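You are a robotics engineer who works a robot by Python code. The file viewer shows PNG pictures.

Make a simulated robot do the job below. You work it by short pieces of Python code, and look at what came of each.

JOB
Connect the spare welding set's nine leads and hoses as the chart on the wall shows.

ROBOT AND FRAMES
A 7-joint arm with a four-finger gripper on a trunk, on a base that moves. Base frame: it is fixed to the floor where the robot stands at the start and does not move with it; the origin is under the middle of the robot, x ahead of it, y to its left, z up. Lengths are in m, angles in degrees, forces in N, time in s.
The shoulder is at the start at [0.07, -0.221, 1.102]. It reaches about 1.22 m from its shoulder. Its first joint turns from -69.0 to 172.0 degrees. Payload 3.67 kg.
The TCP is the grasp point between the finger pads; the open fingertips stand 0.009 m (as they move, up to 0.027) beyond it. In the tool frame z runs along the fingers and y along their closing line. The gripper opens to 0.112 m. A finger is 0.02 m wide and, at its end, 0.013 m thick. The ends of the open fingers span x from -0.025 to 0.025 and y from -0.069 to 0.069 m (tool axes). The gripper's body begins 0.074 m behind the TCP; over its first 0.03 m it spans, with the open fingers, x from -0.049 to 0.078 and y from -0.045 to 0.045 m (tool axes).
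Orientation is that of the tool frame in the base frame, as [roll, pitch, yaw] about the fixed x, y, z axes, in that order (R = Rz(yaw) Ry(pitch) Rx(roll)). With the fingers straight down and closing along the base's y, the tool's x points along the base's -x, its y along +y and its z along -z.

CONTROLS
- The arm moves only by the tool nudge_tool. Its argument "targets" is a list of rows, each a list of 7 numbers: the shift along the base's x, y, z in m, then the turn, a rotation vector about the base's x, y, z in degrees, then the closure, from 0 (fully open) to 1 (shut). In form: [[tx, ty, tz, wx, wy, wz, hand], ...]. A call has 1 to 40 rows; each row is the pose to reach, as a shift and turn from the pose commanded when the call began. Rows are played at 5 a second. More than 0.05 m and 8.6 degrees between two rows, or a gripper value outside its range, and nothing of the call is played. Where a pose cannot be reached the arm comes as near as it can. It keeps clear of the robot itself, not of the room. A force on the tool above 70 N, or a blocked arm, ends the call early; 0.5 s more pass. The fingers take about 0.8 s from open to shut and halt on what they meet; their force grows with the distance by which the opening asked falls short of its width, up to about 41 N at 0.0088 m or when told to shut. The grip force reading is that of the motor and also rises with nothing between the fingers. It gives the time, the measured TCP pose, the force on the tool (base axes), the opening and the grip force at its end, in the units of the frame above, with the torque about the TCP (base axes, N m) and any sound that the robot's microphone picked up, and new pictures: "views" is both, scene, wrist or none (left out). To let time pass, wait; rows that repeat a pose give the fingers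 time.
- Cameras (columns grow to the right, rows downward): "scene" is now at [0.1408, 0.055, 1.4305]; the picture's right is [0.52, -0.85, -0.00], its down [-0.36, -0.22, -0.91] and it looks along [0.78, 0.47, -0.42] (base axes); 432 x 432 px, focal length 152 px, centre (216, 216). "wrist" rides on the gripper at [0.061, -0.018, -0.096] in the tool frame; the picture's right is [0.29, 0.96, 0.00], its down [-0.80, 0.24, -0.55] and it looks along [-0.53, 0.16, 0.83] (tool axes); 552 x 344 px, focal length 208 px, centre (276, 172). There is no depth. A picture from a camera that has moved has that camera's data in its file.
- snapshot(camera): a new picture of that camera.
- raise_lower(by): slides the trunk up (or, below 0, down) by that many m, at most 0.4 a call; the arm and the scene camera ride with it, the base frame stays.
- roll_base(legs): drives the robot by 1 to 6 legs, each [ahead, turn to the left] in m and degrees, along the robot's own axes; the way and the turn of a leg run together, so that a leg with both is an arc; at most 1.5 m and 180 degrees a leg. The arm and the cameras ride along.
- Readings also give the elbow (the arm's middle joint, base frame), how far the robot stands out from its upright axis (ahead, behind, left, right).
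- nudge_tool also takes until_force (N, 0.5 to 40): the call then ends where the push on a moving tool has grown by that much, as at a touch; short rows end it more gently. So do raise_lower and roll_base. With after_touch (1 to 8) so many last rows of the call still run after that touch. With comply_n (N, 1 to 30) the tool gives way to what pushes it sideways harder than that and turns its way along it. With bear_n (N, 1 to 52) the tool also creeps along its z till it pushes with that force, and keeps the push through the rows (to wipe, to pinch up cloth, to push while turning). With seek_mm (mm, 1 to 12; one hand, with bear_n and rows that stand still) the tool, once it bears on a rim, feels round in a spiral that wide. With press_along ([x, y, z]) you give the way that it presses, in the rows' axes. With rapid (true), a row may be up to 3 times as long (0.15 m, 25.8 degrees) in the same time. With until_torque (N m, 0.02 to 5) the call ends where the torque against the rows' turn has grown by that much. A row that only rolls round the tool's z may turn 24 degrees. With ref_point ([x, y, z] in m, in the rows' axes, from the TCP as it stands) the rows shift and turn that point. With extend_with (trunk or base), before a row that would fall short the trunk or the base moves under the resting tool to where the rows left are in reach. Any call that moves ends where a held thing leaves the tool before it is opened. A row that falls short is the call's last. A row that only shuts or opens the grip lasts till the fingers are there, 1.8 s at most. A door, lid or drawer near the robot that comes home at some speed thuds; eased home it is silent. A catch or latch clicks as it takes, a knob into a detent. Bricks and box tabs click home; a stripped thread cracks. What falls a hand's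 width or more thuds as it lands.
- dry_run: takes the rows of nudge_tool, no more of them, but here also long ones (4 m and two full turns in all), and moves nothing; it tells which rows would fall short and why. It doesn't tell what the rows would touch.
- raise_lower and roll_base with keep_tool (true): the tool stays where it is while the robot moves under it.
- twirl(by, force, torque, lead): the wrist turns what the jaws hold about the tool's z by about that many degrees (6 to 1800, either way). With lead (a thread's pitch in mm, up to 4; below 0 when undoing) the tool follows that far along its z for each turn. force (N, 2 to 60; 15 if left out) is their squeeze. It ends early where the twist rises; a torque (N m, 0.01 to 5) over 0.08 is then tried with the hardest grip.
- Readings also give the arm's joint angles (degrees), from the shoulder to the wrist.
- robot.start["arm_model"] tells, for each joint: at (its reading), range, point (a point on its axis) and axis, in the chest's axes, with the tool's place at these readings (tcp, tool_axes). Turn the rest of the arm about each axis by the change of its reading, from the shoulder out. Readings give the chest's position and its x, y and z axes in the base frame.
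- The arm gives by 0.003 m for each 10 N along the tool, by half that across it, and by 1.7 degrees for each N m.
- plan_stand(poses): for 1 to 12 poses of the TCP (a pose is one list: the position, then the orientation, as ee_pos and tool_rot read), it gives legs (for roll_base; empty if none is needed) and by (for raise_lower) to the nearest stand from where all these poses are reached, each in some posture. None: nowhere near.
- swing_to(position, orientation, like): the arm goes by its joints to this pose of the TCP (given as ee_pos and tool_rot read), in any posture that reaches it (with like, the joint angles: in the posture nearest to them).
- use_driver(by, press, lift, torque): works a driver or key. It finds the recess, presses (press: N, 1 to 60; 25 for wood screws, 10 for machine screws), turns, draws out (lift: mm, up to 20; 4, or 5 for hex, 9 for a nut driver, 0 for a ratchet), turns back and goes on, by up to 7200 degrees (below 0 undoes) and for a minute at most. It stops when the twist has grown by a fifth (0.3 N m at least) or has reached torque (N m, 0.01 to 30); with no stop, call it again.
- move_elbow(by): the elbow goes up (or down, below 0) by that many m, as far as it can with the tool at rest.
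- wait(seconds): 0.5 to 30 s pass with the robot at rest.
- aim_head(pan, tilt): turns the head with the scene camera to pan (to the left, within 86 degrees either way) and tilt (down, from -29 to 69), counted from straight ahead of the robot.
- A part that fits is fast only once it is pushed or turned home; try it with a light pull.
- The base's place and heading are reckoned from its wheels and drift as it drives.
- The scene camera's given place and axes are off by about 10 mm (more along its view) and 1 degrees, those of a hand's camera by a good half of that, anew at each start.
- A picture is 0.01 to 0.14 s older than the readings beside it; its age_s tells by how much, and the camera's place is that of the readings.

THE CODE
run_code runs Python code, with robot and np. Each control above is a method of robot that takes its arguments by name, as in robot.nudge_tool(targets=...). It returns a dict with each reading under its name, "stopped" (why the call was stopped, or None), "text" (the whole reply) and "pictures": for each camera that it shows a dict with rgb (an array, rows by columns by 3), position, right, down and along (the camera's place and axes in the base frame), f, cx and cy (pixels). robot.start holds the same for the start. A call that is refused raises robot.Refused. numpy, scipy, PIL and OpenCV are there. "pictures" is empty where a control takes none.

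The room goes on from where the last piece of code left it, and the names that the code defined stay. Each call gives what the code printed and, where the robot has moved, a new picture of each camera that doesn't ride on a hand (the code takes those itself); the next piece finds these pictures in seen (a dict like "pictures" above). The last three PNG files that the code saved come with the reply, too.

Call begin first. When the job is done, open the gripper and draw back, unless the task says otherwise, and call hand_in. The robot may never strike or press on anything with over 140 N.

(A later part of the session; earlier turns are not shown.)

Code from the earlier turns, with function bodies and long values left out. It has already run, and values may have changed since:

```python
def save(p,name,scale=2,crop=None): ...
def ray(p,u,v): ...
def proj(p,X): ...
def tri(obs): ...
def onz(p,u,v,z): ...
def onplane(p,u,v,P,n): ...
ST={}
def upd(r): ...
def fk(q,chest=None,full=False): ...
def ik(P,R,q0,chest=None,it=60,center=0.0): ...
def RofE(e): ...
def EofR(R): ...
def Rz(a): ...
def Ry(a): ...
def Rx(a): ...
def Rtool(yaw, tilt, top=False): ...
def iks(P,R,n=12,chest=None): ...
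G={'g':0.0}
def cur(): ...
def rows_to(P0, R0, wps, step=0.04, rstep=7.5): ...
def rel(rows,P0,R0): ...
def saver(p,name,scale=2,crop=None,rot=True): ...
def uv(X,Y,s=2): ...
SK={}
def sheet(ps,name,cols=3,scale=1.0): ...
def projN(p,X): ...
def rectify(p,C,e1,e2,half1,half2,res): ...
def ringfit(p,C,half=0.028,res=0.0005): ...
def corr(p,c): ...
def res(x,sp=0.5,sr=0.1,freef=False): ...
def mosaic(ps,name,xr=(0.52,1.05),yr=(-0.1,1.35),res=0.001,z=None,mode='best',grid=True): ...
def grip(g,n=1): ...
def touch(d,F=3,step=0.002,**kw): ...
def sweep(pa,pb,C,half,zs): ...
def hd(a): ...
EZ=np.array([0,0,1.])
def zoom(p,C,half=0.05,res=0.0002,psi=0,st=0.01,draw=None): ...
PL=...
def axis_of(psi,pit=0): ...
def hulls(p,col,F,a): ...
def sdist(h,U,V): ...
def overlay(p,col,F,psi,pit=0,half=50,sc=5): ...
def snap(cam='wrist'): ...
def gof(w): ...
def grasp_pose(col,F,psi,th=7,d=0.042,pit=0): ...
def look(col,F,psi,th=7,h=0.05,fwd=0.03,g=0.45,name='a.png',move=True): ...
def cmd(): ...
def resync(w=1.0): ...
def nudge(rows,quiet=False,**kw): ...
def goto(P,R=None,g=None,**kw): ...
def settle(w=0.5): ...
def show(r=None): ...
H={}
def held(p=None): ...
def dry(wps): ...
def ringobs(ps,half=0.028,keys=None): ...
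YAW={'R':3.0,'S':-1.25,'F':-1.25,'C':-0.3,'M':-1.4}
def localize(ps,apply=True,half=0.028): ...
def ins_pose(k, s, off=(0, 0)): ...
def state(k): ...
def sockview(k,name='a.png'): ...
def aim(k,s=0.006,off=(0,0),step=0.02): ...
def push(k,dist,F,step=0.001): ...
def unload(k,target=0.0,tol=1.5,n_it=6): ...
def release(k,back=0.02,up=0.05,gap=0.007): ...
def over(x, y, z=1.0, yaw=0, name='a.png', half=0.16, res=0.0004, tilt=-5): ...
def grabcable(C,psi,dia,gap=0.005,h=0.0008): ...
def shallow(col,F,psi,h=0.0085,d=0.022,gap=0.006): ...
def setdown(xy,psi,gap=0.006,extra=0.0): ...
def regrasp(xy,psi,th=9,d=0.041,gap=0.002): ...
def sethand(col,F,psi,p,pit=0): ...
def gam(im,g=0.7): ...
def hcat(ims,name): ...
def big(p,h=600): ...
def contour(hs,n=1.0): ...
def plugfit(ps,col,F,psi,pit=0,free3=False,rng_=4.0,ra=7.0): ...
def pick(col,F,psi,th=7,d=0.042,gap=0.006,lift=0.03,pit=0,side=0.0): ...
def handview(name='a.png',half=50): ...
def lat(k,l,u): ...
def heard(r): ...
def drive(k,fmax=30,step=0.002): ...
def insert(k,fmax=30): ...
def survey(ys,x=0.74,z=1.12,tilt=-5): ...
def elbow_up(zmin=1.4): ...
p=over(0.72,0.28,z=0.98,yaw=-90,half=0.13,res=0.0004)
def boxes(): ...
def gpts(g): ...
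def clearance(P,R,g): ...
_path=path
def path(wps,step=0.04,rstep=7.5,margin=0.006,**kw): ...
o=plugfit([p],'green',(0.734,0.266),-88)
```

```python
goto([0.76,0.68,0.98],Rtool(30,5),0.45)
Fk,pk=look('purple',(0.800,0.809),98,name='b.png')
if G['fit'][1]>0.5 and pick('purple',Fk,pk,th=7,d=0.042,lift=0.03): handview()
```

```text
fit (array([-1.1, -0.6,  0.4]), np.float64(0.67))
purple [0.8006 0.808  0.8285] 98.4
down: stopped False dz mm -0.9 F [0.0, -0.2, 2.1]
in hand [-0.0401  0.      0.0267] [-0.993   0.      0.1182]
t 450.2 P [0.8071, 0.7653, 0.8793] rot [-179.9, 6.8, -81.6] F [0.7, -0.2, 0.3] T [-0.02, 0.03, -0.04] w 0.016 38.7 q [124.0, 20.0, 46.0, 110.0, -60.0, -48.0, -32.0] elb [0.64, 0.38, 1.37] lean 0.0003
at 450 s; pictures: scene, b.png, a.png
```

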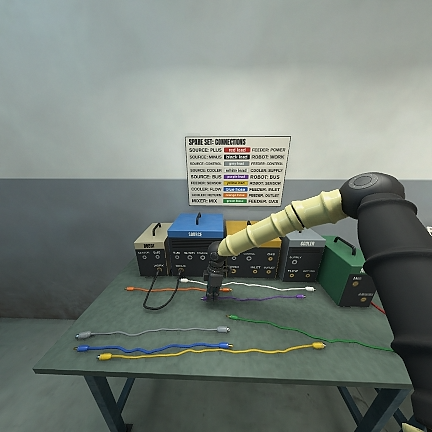

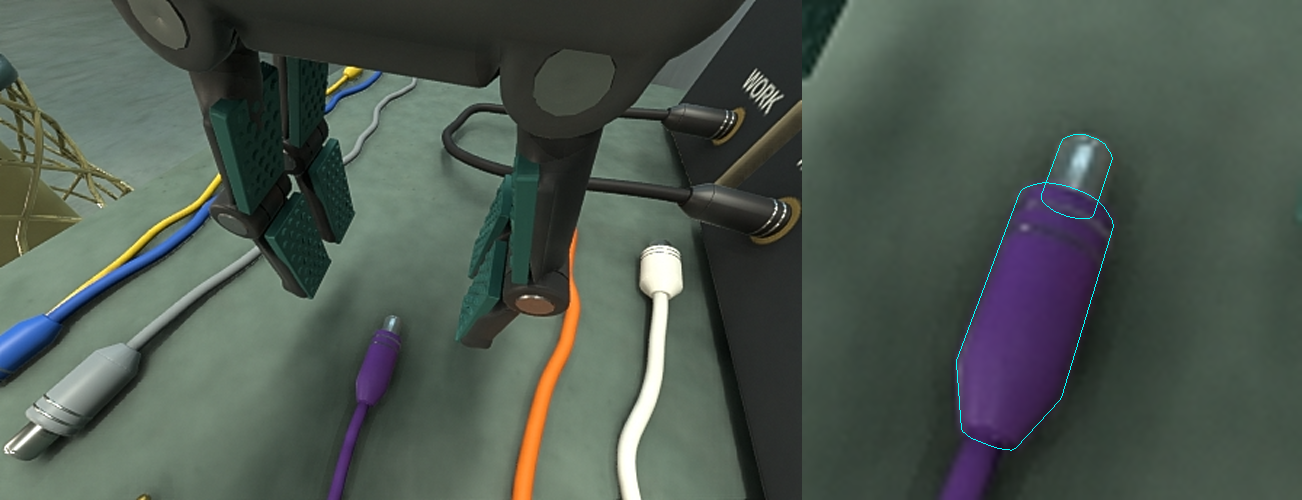

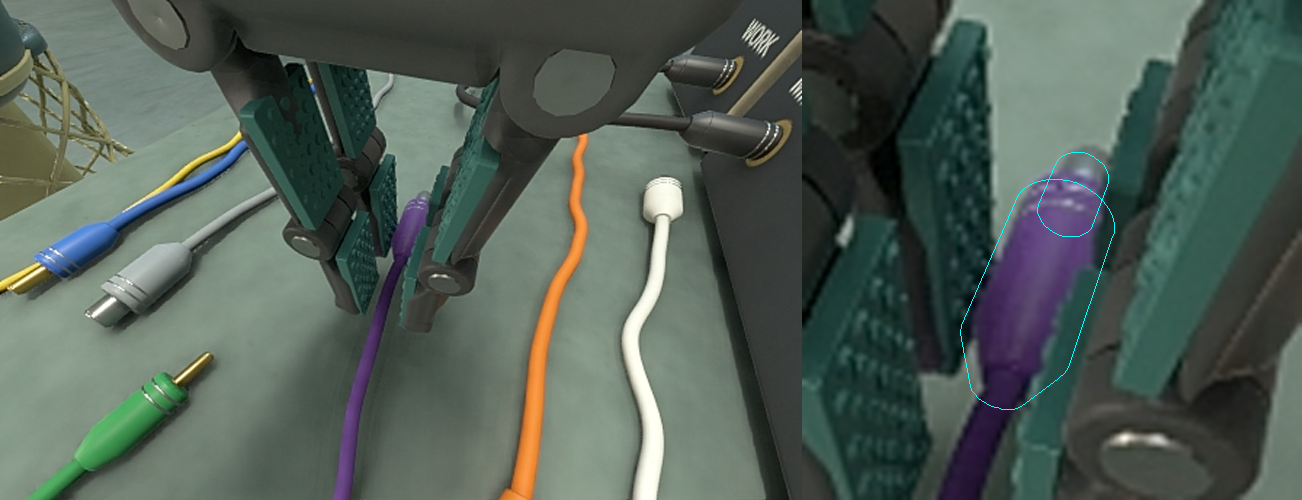

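```python
H['F']=H['F']+[-0.0004,0,-0.0004]
k='R_BUS'
path([([0.79,0.85,0.97],Rtool(95,7)),([0.78,1.02,1.0],Rtool(80,7)),([0.80,1.11,1.0],Rtool(45,7)),([0.86,1.09,0.99],Rtool(10,7))],step=0.025)
goto(*ins_pose(k,0.03),step=0.02);aim(k);sockview(k);show()
```

```text
tip depth/left/up mm [-6.3  0.3 -0.5] of 11.0 F [-0.3 -0.4 -0.6] T [-0.01, 0.02, 0.03] w 0.016
t 459.2 P [0.9169, 1.066, 0.9815] rot [179.9, 6.6, -177.0] F [-0.3, -0.4, -0.6] T [-0.01, 0.02, 0.03] w 0.016 38.2 q [126.0, -18.0, 44.0, 68.0, -35.0, -60.0, 54.0] elb [0.62, 0.71, 1.38] lean -0.0001
at 459 s; pictures: scene, a.png
```

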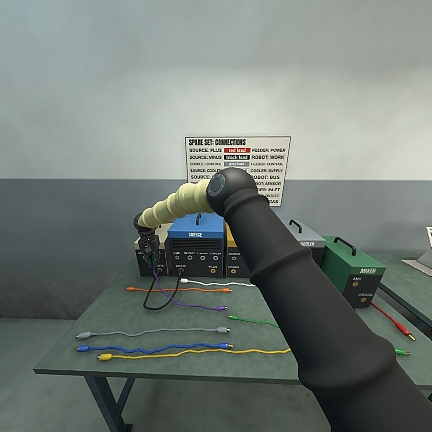

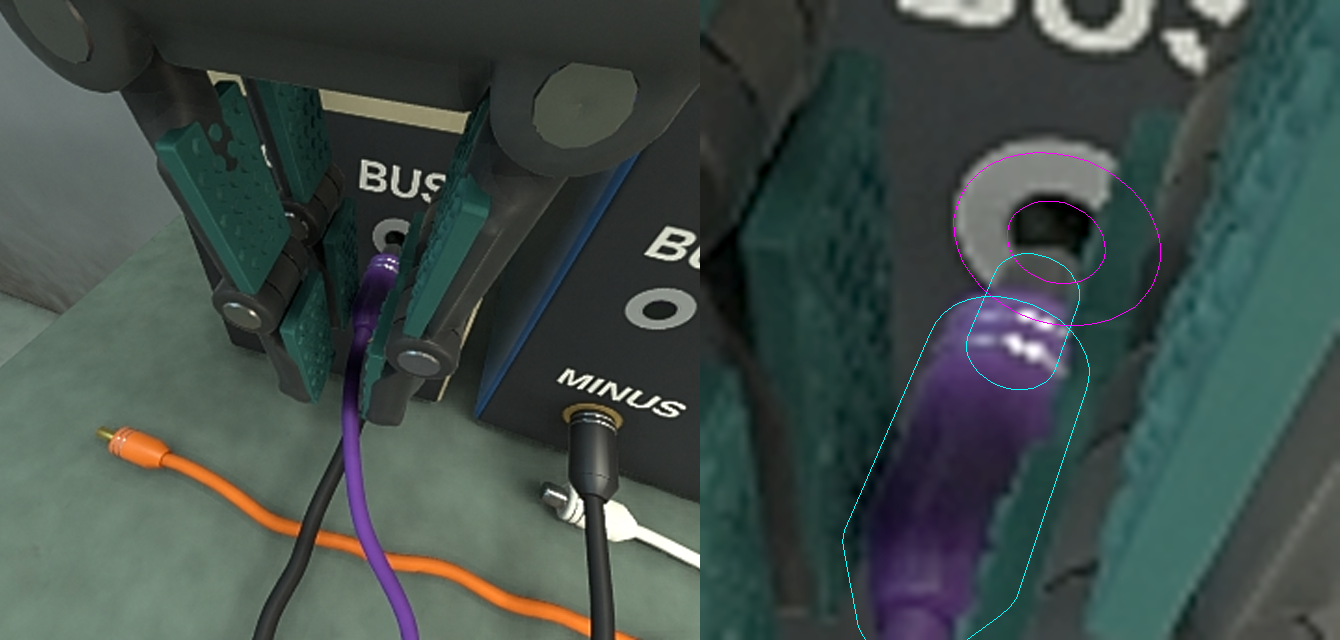

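```python
lat(k,0,0.0008)
ok=insert(k);print(ok);sockview(k)
```

```text
tip depth/left/up mm [4.2 1.2 0.9] of 11.0 F [-3.   0.2  0.7] T [0.02, 0.05, 0.04] w 0.016
  4.6:6(0,-1)   7.5:11(-1,0)   7.1:7(1,1)   10.1:8(1,-0) heard: snap   10.2:12(-1,-1) 
tip depth/left/up mm [10.1  2.3  0.3] of 11.0 F [-1.1  2.3 -0.1] T [0.02, 0.02, 0.07] w 0.016
tip depth/left/up mm [10.1  2.2  0.2] of 11.0 F [ 4.7  1.8 -2.2] T [-0.04, -0.02, 0.03] w 0.016
pull test [4.7, 1.8, -2.2]
tip depth/left/up mm [10.1  2.3  0.3] of 11.0 F [-0.8  0.4 -1.7] T [-0.03, 0.1, 0.03] w 0.016
True
at 470 s; pictures: scene, a.png
```

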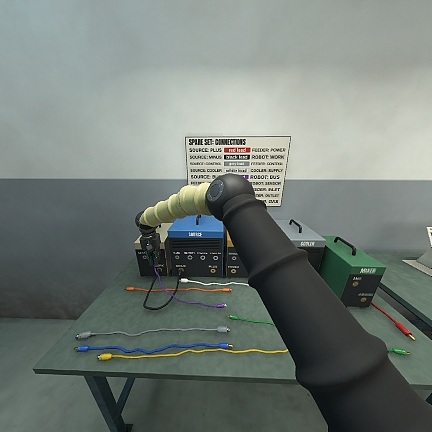

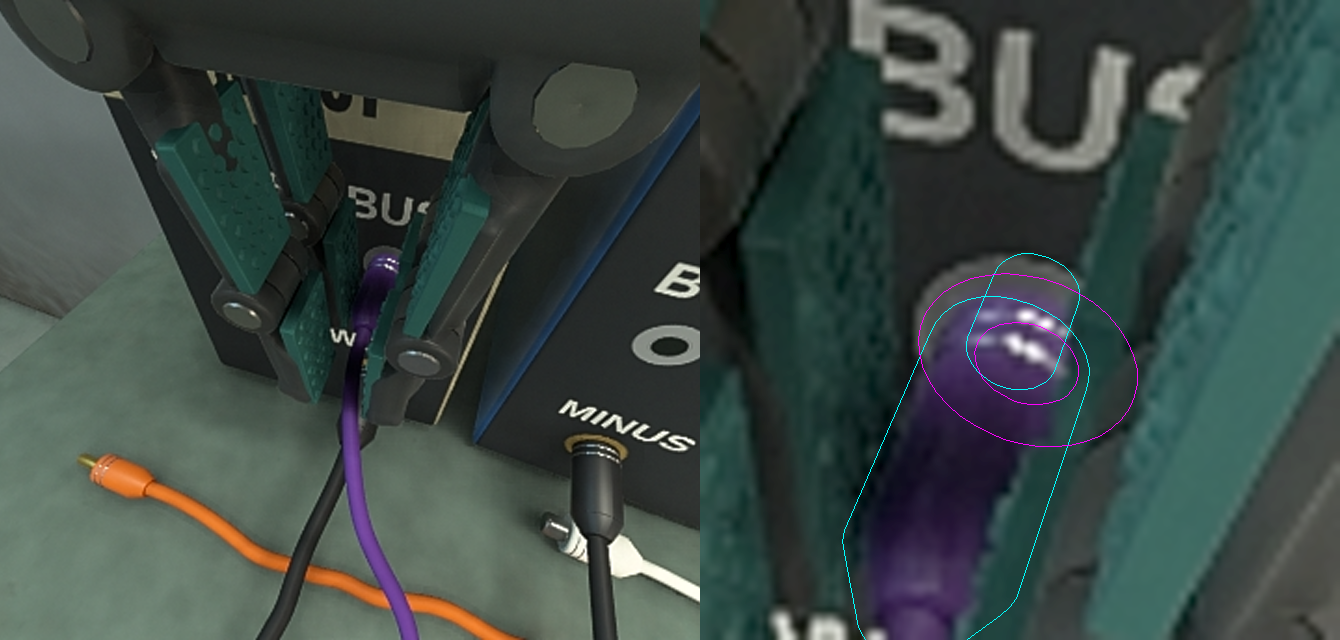

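```python
unload(k,-18,n_it=5);unload(k)
release(k)
goto([0.87,1.05,1.06],Rtool(0,7),0.3)
goto([0.86,1.03,1.02],Rtool(55,25),0.3);settle();p=snap()
def seatview(p,k,col,half=30,sc=8):
    return gam(overlay(p,col,SK[k],YAW[k[0]],half=half,sc=sc),0.75)
hcat([gam(big(p,480),0.8),seatview(p,'R_BUS','purple'),seatview(p,'R_WORK','black')],'a.png');show()
```

```text
tip depth/left/up mm [10.2  2.3  0.1] of 11.0 F [-19.   -2.9   0.5] T [-0.07, 0.32, -0.13] w 0.016
tip depth/left/up mm [10.2  2.4  0.3] of 11.0 F [-0.3  0.3 -2.1] T [0.01, 0.03, 0.06] w 0.016
t 480.8 P [0.8599, 1.0305, 1.0201] rot [-179.8, 25.1, -124.9] F [0.2, -0.2, -0.4] T [0.03, 0.0, -0.01] w 0.0787 0.1 q [130.0, -0.0, 54.0, 93.0, -55.0, -37.0, 20.0] elb [0.62, 0.56, 1.43] lean 0.0001
at 481 s; pictures: scene, a.png
```

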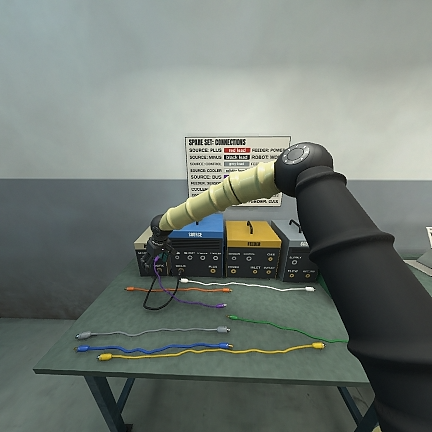

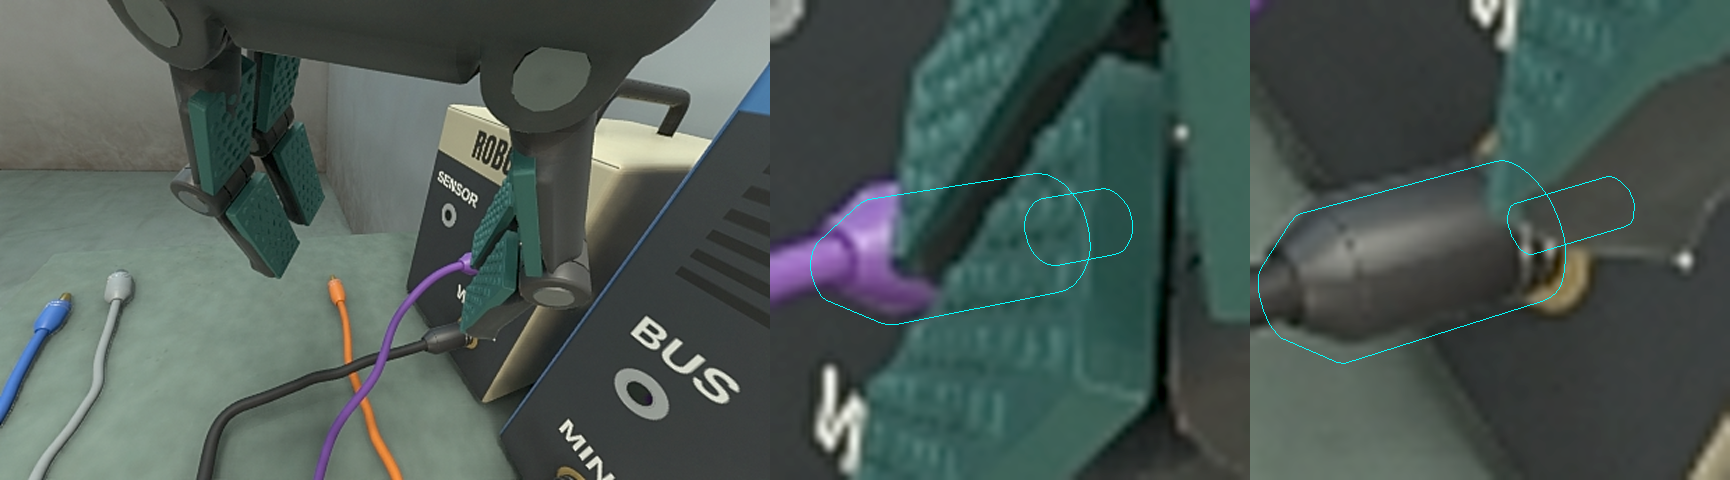

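```python
goto([0.89,1.10,1.04],Rtool(85,5),0.75);settle();p=snap()
hcat([gam(big(p,480),0.8),seatview(p,'R_BUS','purple'),seatview(p,'R_WORK','black')],'a.png');show()
```

```text
t 482.8 P [0.8896, 1.0994, 1.039] rot [180.0, 5.0, -95.0] F [0.9, 1.1, 0.9] T [-0.01, 0.01, -0.02] w 0.0281 0.1 q [119.0, -11.0, 64.0, 64.0, -48.0, -73.0, -21.0] elb [0.66, 0.66, 1.34] lean -0.0001
at 483 s; pictures: scene, a.png
```

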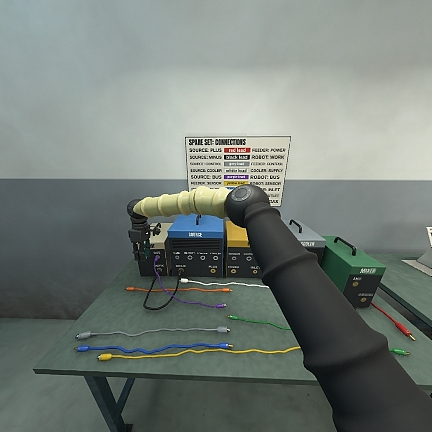

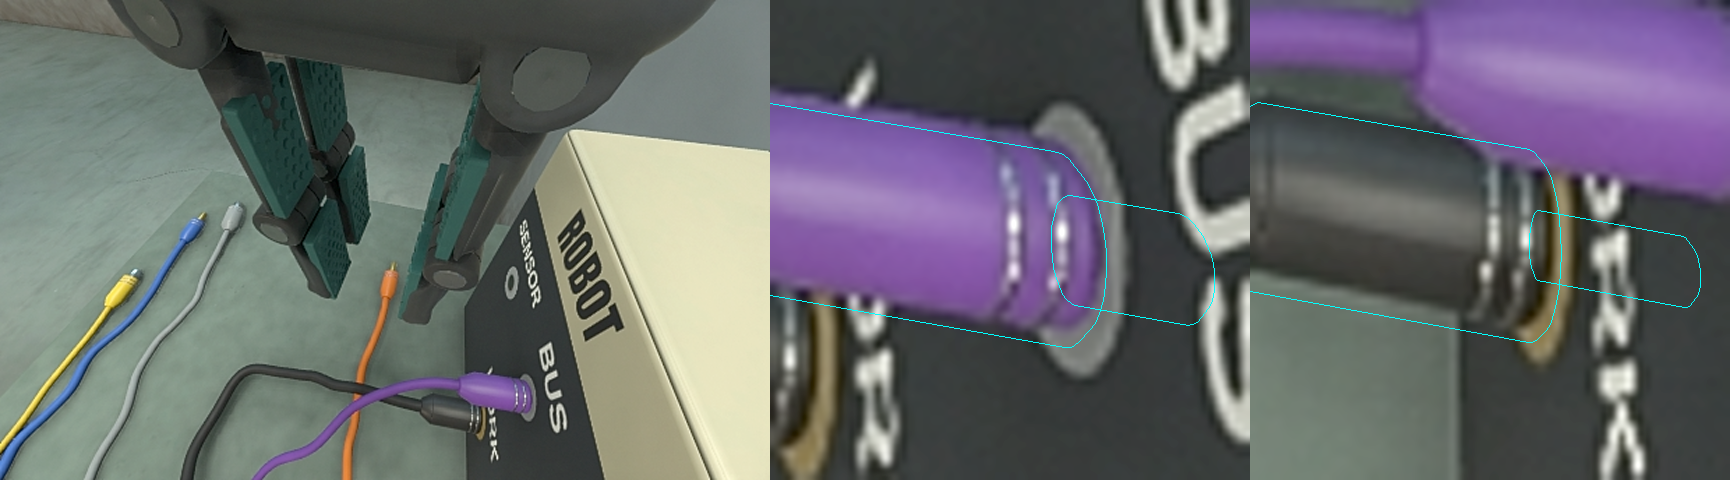

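```python
path([([0.84,1.0,1.06],Rtool(30,5)),([0.79,0.85,1.03],Rtool(-30,0))])
p=over(0.78,0.76,z=1.0,yaw=-90,half=0.14,res=0.0004)
```

```text
at 490 s; pictures: scene, a.png
```

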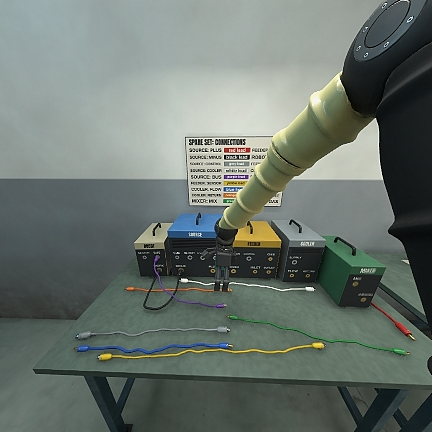

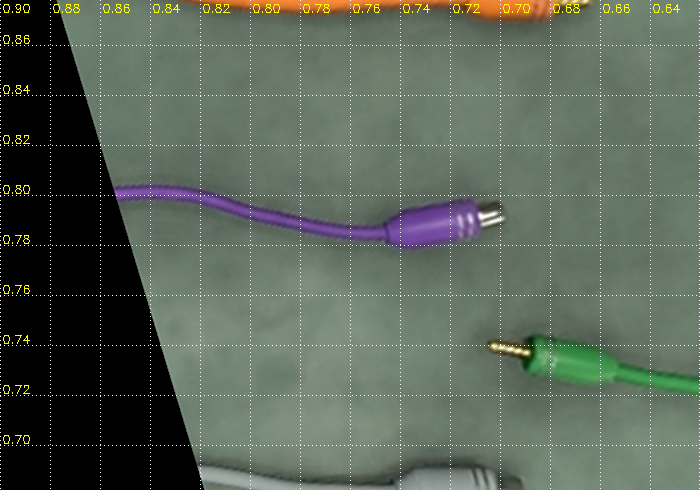

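```python
Fk,pk=look('purple',(0.791,0.709),-78,name='b.png')
if G['fit'][1]>0.5 and pick('purple',Fk,pk,th=7,d=0.042,lift=0.03):
    k='S_BUS'
    path([([0.79,0.78,0.96],Rtool(-75,7)),([0.81,0.85,1.0],Rtool(-40,7)),([0.86,0.93,0.99],Rtool(-8,7))],step=0.025)
    goto(*ins_pose(k,0.03),step=0.02);aim(k);sockview(k);show()
```

```text
fit (array([-0.1,  1.5, -0.2]), np.float64(0.71))
purple [0.7923 0.7094 0.8285] -78.2
down: stopped True dz mm -0.4 F [0.0, -1.1, 0.3]
in hand [-0.0387  0.      0.0272] [-0.9922  0.      0.1244]
t 501.6 P [0.7839, 0.75, 0.8789] rot [-180.0, 7.1, 101.8] F [0.9, 0.0, -0.4] T [0.04, -0.03, 0.02] w 0.016 39.4 q [144.0, -14.0, 19.0, 112.0, -14.0, -32.0, 114.0] elb [0.53, 0.66, 1.5] lean 0.0002
tip depth/left/up mm [-5.9  0.3 -0.4] of 11.0 F [-0.6  0.5  0. ] T [-0.02, 0.05, -0.03] w 0.016
t 508.5 P [0.9173, 0.9629, 0.9817] rot [-179.7, 7.3, 178.8] F [-0.6, 0.5, 0.0] T [-0.02, 0.05, -0.03] w 0.016 39.4 q [131.0, -10.0, 41.0, 80.0, -36.0, -54.0, 56.0] elb [0.61, 0.64, 1.43] lean 0.0
at 509 s; pictures: scene, b.png, a.png
```

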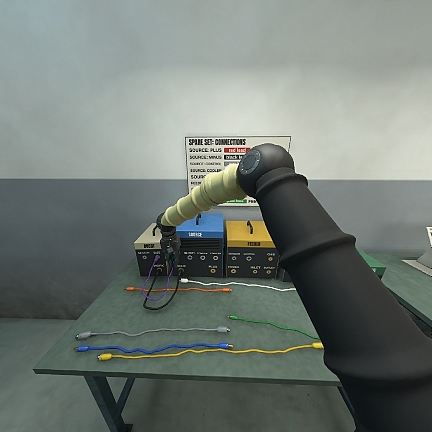

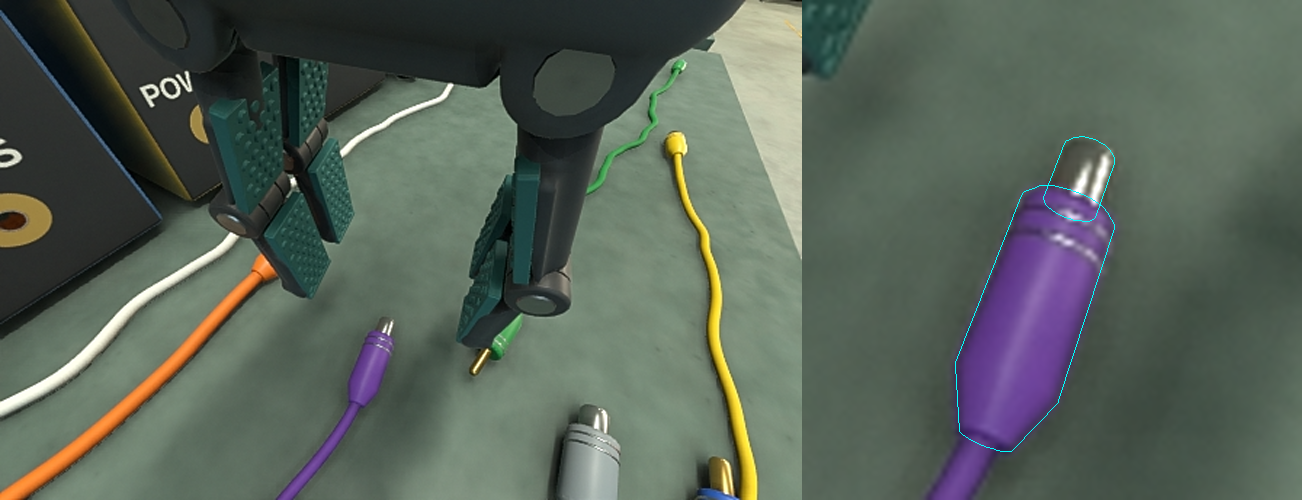

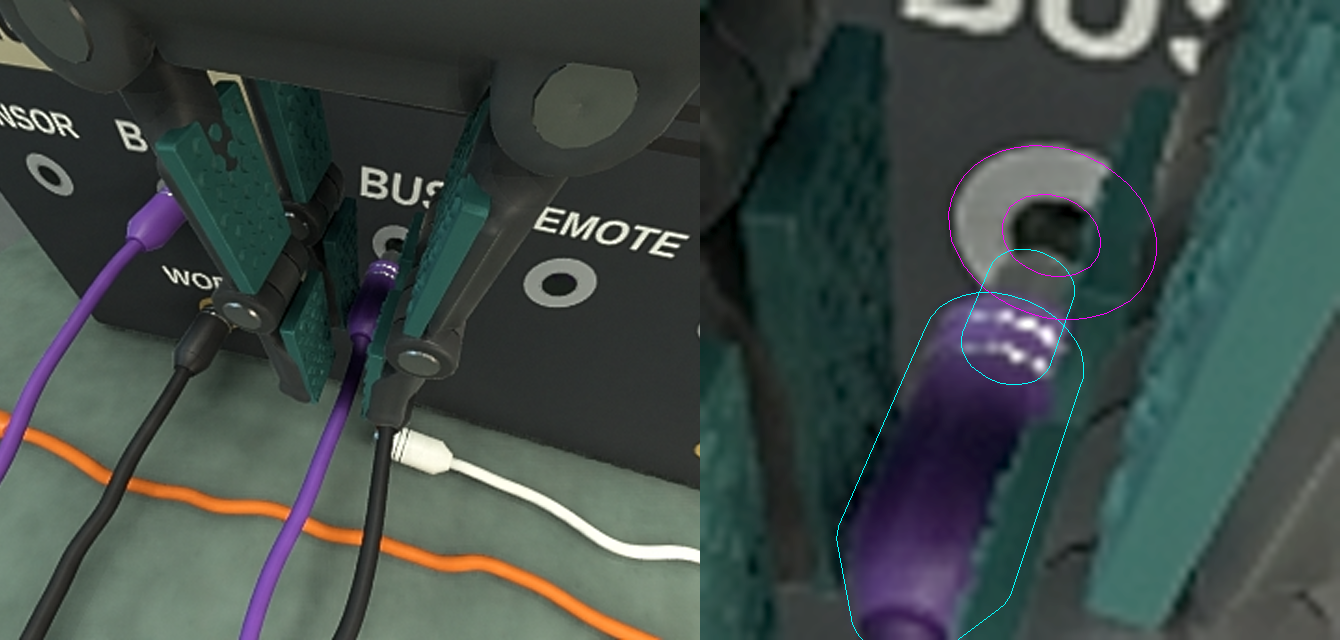

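```python
def insert(k,fmax=30):
    lp=PL[H['col']][5];s=push(k,0.006+lp/2e3,5)
    if s[0]<2.0: print('ON THE RIM');return False
    ok=drive(k,fmax)
    if ok:
        unload(k,-17,tol=3,n_it=3);unload(k,5.0,n_it=6)
    unload(k)
    return ok
lat(k,-0.0003,0.0003)
ok=insert(k);print(ok);sockview(k)
if ok: release(k)
```

```text
!! stopped in row 11: the force on the tool changed by as much as was asked; the commanded pose now lies on the row's line, as far along as the tool got
tip depth/left/up mm [ 1.8  0.5 -0.7] of 11.0 F [ 0.1  1.6 -0.5] T [0.03, -0.03, 0.08] w 0.016
ON THE RIM
False
at 512 s; pictures: scene, a.png
```

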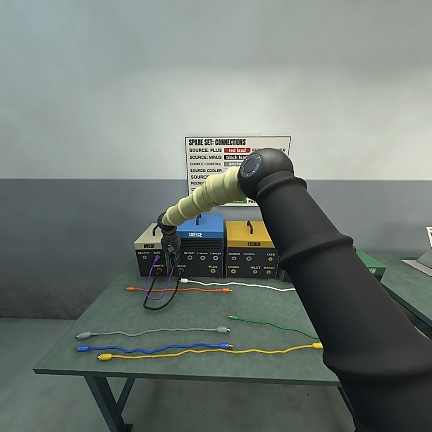

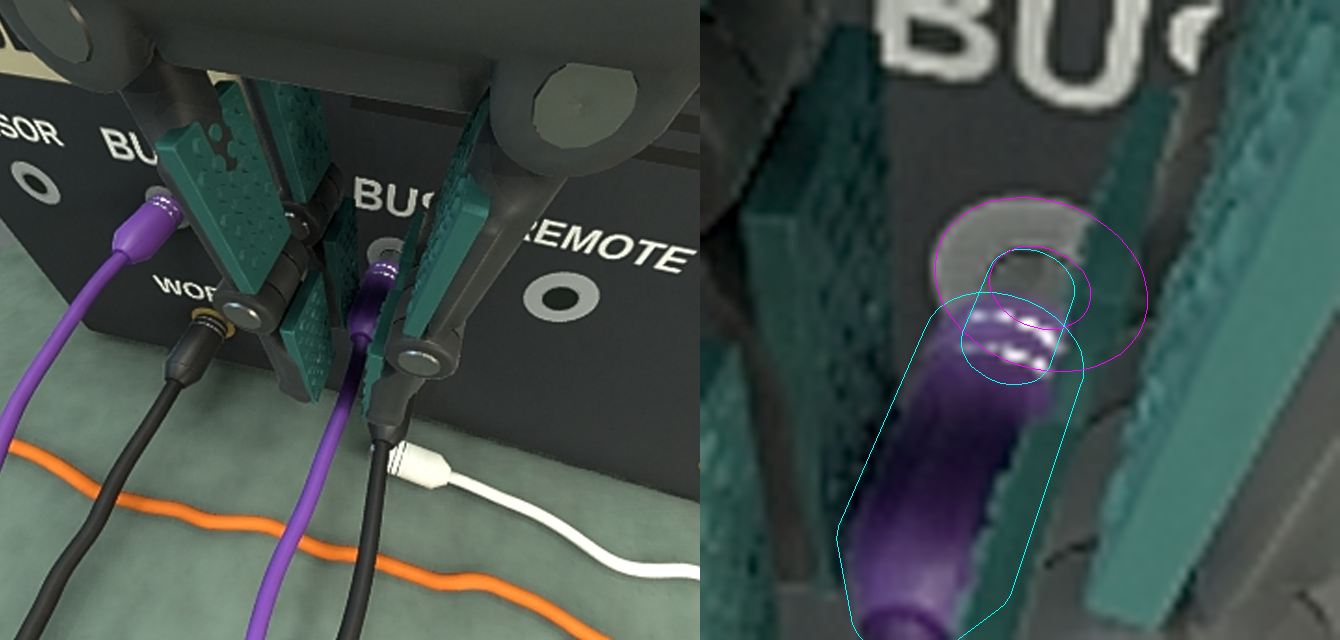

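```python
ok=drive(k,fmax=18,step=0.0015)
if ok: unload(k,-17,tol=3,n_it=3);unload(k,5.0,n_it=6)
unload(k);sockview(k)
if ok: release(k)
```

```text
2.2:2(1,-2)   4.9:2(2,-2)   5.0:4(2,-1)   5.9:6(1,-1)   7.2:7(0,-0)   7.4:8(-2,-2)   7.7:10(1,1)   10.7:7(-0,0) heard: snap   12.1:8(-1,1) 
tip depth/left/up mm [12.2  0.8 -0.9] of 11.0 F [-19.   -3.3   0.2] T [0.0, 0.22, -0.09] w 0.016
tip depth/left/up mm [12.1  0.7 -0.7] of 11.0 F [ 4.5  1.3 -2.3] T [-0.02, -0.01, 0.05] w 0.016
tip depth/left/up mm [12.1  0.8 -0.7] of 11.0 F [-0.1  1.4 -1. ] T [0.05, 0.04, 0.07] w 0.016
at 523 s; pictures: scene, a.png
```

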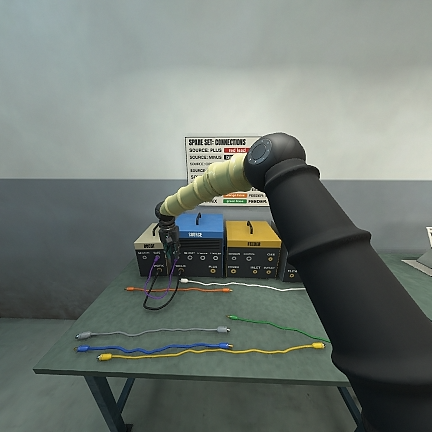

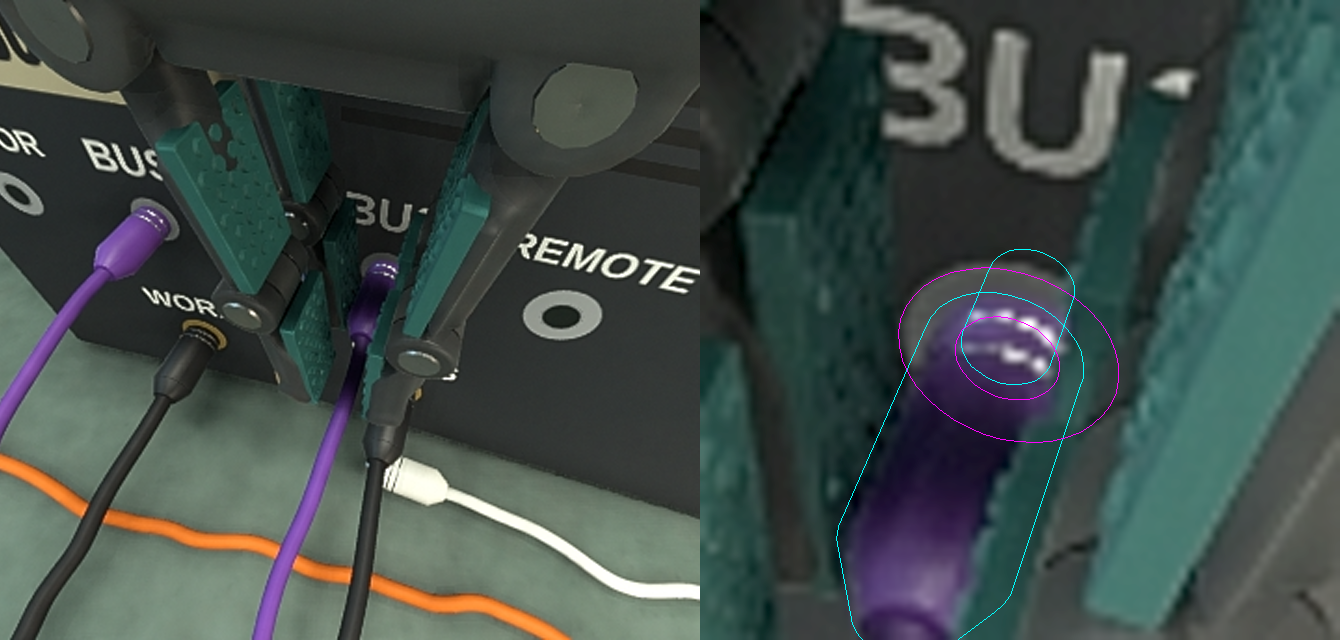

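```python
path([([0.86,0.9,1.06],Rtool(0,7)),([0.85,0.72,0.98],Rtool(-60,7),0.5)])
Fk,pk=look('orange',(0.8812,0.679),-90,name='b.png',g=0.5)
if G['fit'][1]>0.5 and pick('orange',Fk,pk,th=7,d=0.042,lift=0.02):
    handview('c.png')
    r=path([([0.86,0.62,0.875],Rtool(-100,7)),([0.83,0.50,0.88],Rtool(-100,7)),([0.80,0.36,0.89],Rtool(-95,7))],step=0.02,until_force=6)
    settle();show();S=snap('scene');save(S,'a.png',4,(100,230,380,370))
```

```text
fit (array([-1.1, -2. , -0.2]), np.float64(0.73))
orange [0.8791 0.6801 0.829 ] -90.2
down: stopped True dz mm -2.0 F [0.2, -0.3, 0.8]
in hand [-0.04    0.      0.0261] [-0.9922  0.      0.1243]
t 537.3 P [0.8783, 0.7216, 0.8689] rot [180.0, 7.2, 89.7] F [-0.1, -0.1, 0.4] T [0.01, 0.01, 0.02] w 0.0172 38.5 q [137.0, -12.0, 14.0, 99.0, -12.0, -39.0, 118.0] elb [0.59, 0.65, 1.46] lean 0.0001
t 553.2 P [0.8001, 0.3601, 0.8908] rot [180.0, 7.1, 85.0] F [-0.2, 0.1, -1.7] T [0.03, -0.02, -0.01] w 0.0172 37.3 q [145.0, 12.0, -8.0, 114.0, -24.0, -31.0, 103.0] elb [0.53, 0.42, 1.51] lean 0.0005
at 553 s; pictures: scene, b.png, c.png, a.png
```

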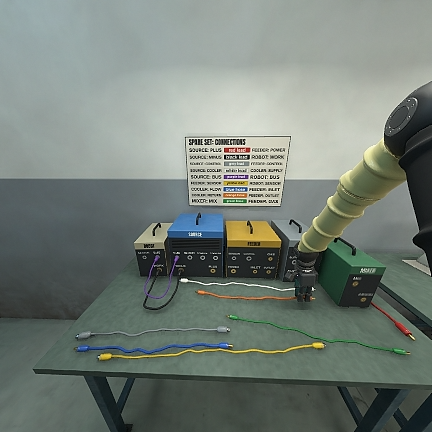

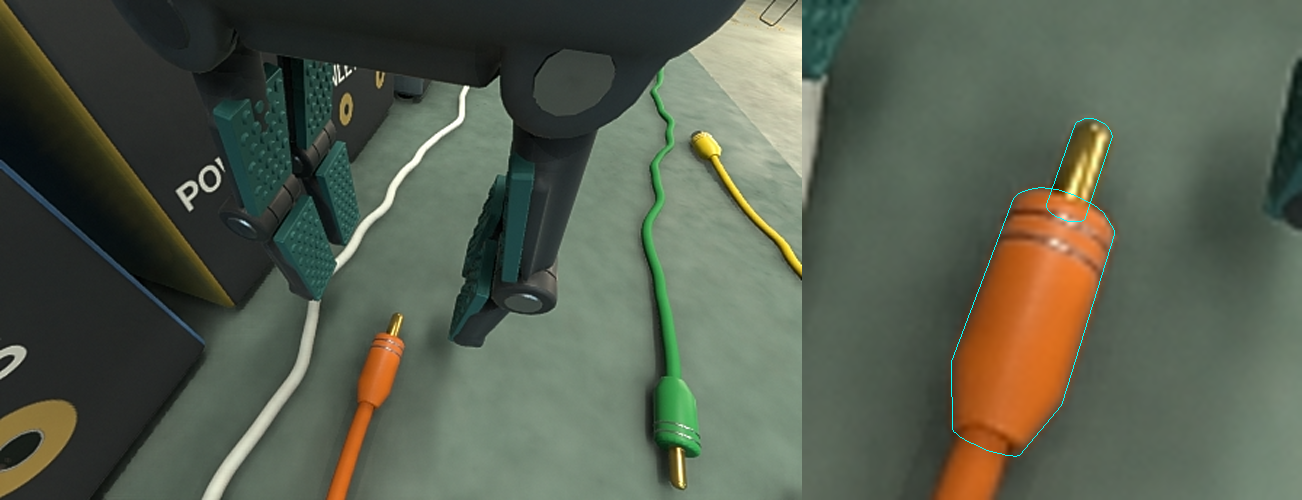

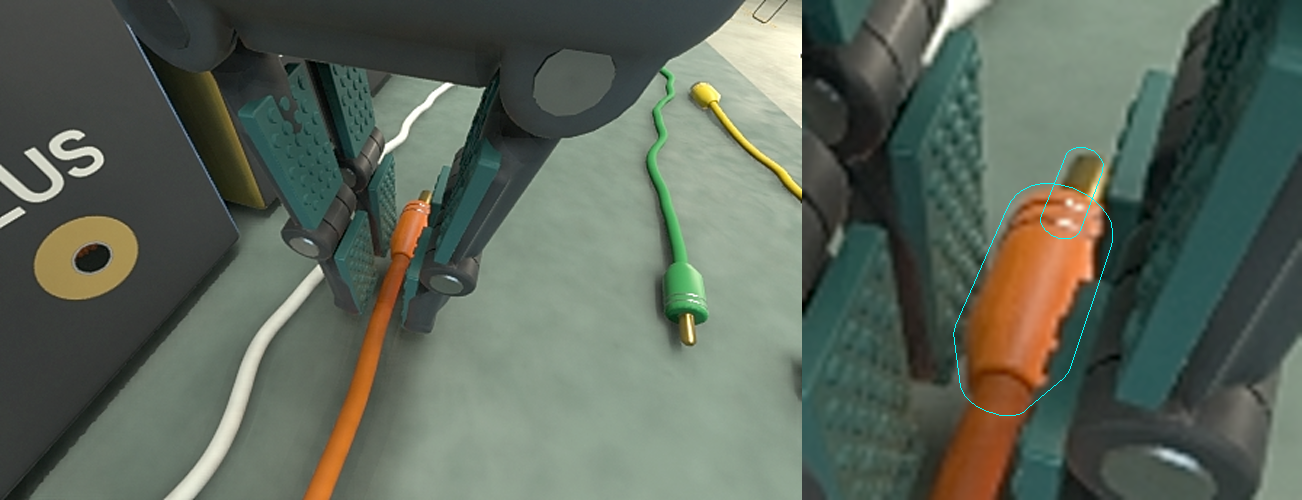

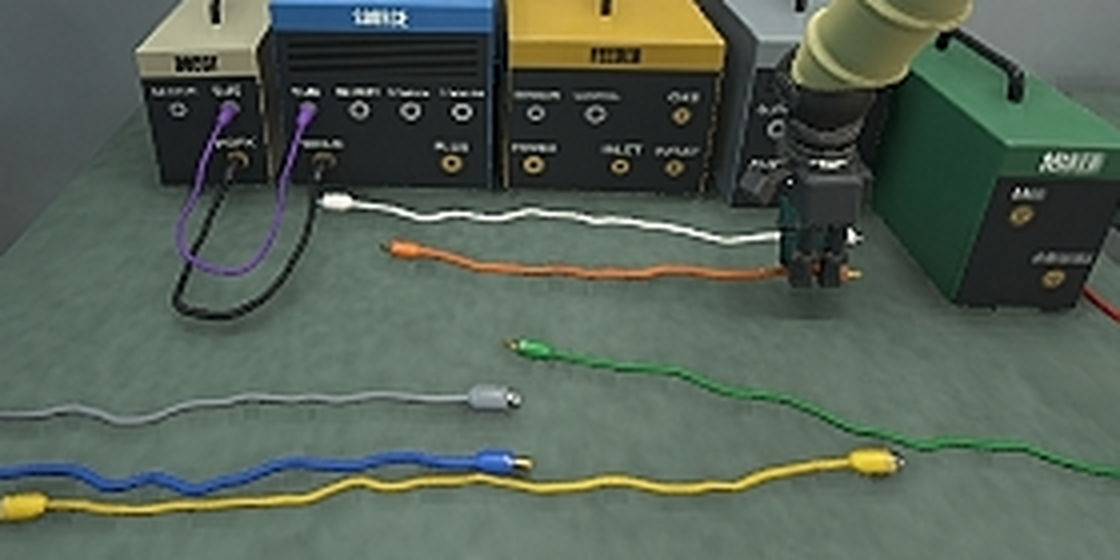

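```python
k='C_RETURN'
path([([0.78,0.30,0.90],Rtool(-60,7)),([0.80,0.275,0.90],Rtool(-25,7))],step=0.02);settle();LP=[snap()]
goto([0.83,0.262,0.90],Rtool(-5,7),step=0.02);settle();LP.append(snap());localize(LP,False)
goto(*ins_pose(k,0.025),step=0.02);aim(k);sockview(k);show()
```

```text
obs [(0, 'F_OUTLET'), (0, 'C_RETURN'), (1, 'F_INLET'), (1, 'F_OUTLET'), (1, 'C_RETURN')]
shift mm,deg [-0.65 -0.14 -0.38 -0.23] +- [0.43 0.38 0.34 0.12] rms 0.048027735328563866
tip depth/left/up mm [-6.1  0.9 -0.1] of 16.0 F [ 0.1  0.4 -0.9] T [0.01, -0.01, -0.03] w 0.0172
t 560.9 P [0.8726, 0.257, 0.8969] rot [179.6, 7.0, 179.9] F [0.1, 0.4, -0.9] T [0.01, -0.01, -0.03] w 0.0172 38.2 q [144.0, 43.0, 7.0, 101.0, -55.0, -45.0, 18.0] elb [0.46, 0.18, 1.4] lean 0.0007
at 561 s; pictures: scene, a.png
```

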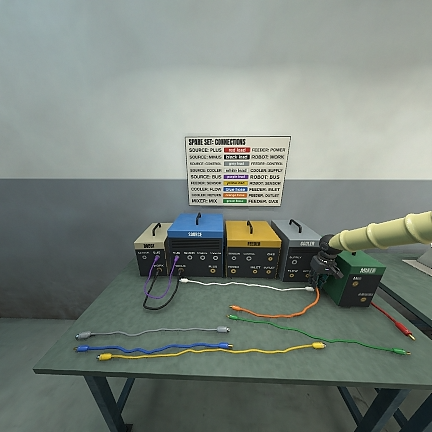

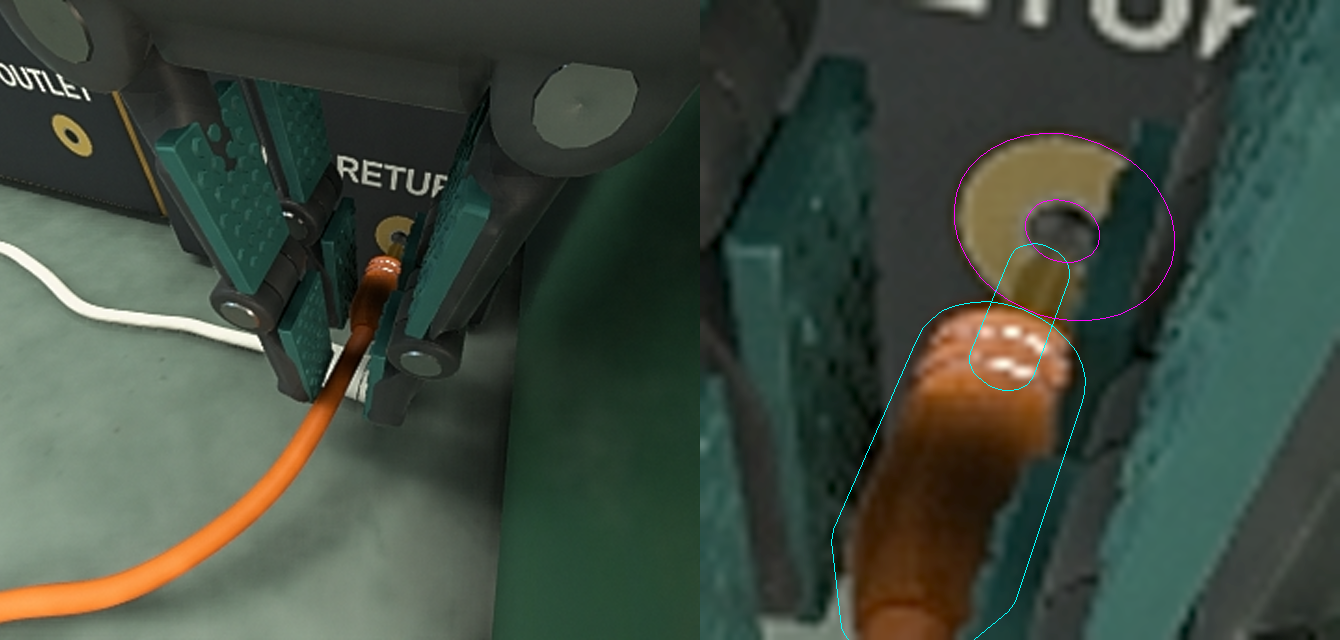

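```python
def insert(k,fmax=30):
    lp=PL[H['col']][5];s=push(k,0.006+lp/2e3,5)
    ok=False
    if s[0]<2.5:
        n=hd(YAW[k[0]]);ok=drive(k,8,0.0015);s=state(k)
        if s[0]<3.5: print('ON THE RIM');unload(k);return False
    ok=ok or drive(k,fmax)
    if ok:
        unload(k,-17,tol=3,n_it=3);unload(k,5.0,n_it=6)
    unload(k)
    return ok
lat(k,-0.0006,0.0002)
ok=insert(k);print(ok);sockview(k,'b.png')
if ok:
    release(k,gap=0.005);path([([0.83,0.28,0.99],Rtool(0,5)),([0.78,0.5,1.0],Rtool(30,0))]);p=over(0.77,0.64,z=1.0,yaw=0,half=0.14)
```

```text
!! stopped in row 12: the force on the tool changed by as much as was asked; the commanded pose now lies on the row's line, as far along as the tool got
tip depth/left/up mm [ 3.5  0.6 -0.5] of 16.0 F [ 1.   2.5 -1.6] T [0.02, 0.06, 0.12] w 0.0172
  3.6:2(2,-1)   5.5:3(3,-1)   7.3:4(1,-1)   8.9:4(-0,-1)   10.4:8(-0,-1)   11.4:11(-1,-0)   11.9:13(-0,-0)   15.4:11(1,-1) heard: snap   16.9:14(2,-1) 
tip depth/left/up mm [17.   0.9  1. ] of 16.0 F [-17.7   1.1  -1.3] T [0.01, 0.31, -0.03] w 0.0172
tip depth/left/up mm [16.3  0.8 -0.3] of 16.0 F [ 3.5 -0.6 -2.5] T [-0.01, 0.03, -0.09] w 0.0172
tip depth/left/up mm [16.3  0.7 -0.3] of 16.0 F [-0.5 -0.4 -0.7] T [-0.01, 0.0, 0.0] w 0.0172
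True
at 580 s; pictures: scene, b.png, a.png
```

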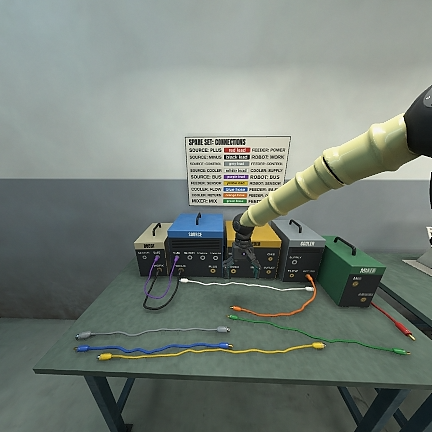

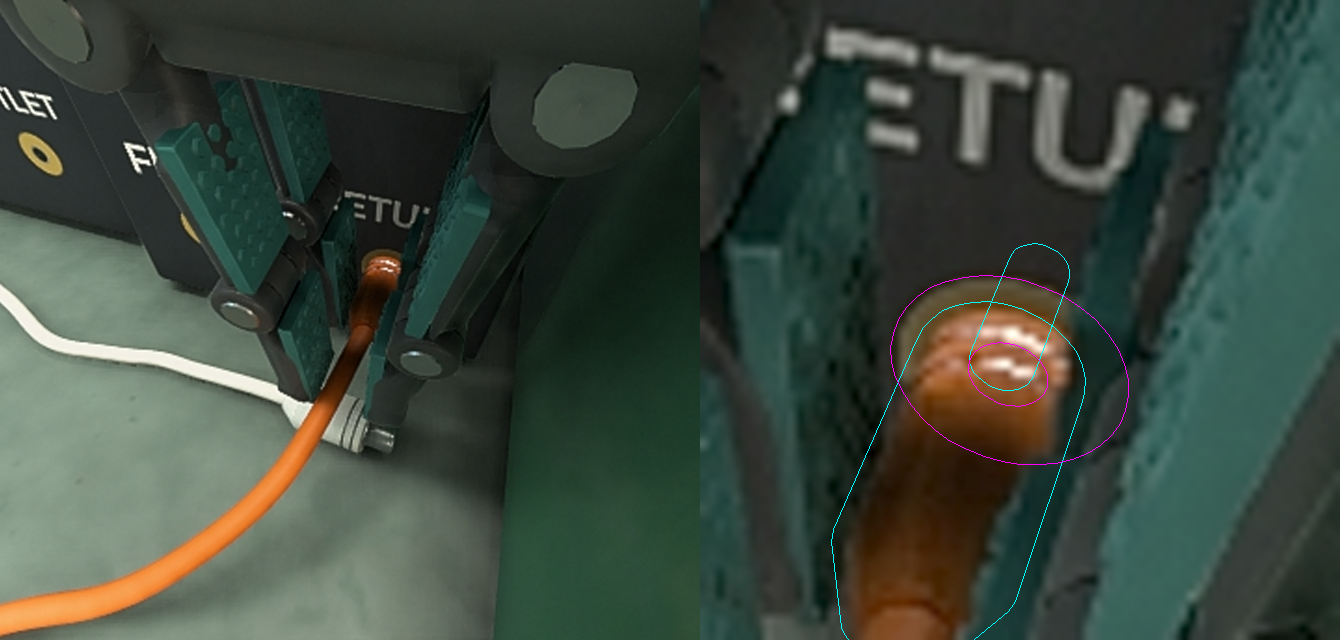

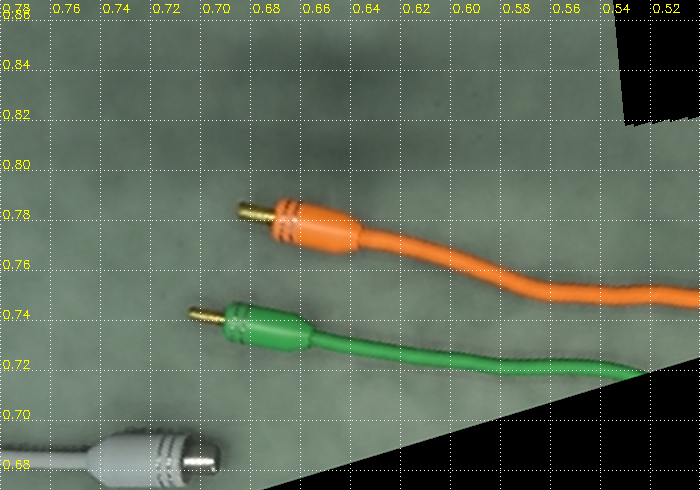

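```python
Fk,pk=look('orange',(0.781,0.670),77,name='b.png')
if G['fit'][1]>0.5 and pick('orange',Fk,pk,th=7,d=0.042,lift=0.03):
    k='F_OUTLET'
    path([([0.80,0.58,0.91],Rtool(60,7)),([0.83,0.51,0.91],Rtool(25,7)),([0.865,0.465,0.90],Rtool(3,7))],step=0.02)
    goto(*ins_pose(k,0.025),step=0.02);aim(k);sockview(k);show()
```

```text
fit (array([ 1.2,  1. , -0. ]), np.float64(0.71))
orange [0.7803 0.6714 0.829 ] 77.0
down: stopped True dz mm -0.7 F [-0.7, 0.3, 1.2]
in hand [-0.0385  0.      0.0261] [-0.9928  0.      0.1197]
t 593.4 P [0.7715, 0.6317, 0.8804] rot [-179.9, 6.9, -103.1] F [0.1, 0.1, -0.9] T [-0.01, -0.01, 0.01] w 0.0167 37.5 q [134.0, 29.0, 33.0, 120.0, -63.0, -41.0, -16.0] elb [0.56, 0.3, 1.41] lean 0.0004
tip depth/left/up mm [-4.9 -1.8  0.4] of 16.0 F [ 0.2  0.5 -0.1] T [0.03, 0.0, 0.05] w 0.0167
t 599.2 P [0.9028, 0.4558, 0.8974] rot [179.8, 6.9, 178.6] F [0.2, 0.5, -0.1] T [0.03, 0.0, 0.05] w 0.0167 37.1 q [138.0, 26.0, 15.0, 104.0, -49.0, -39.0, 34.0] elb [0.55, 0.31, 1.44] lean 0.0005
at 599 s; pictures: scene, b.png, a.png
```

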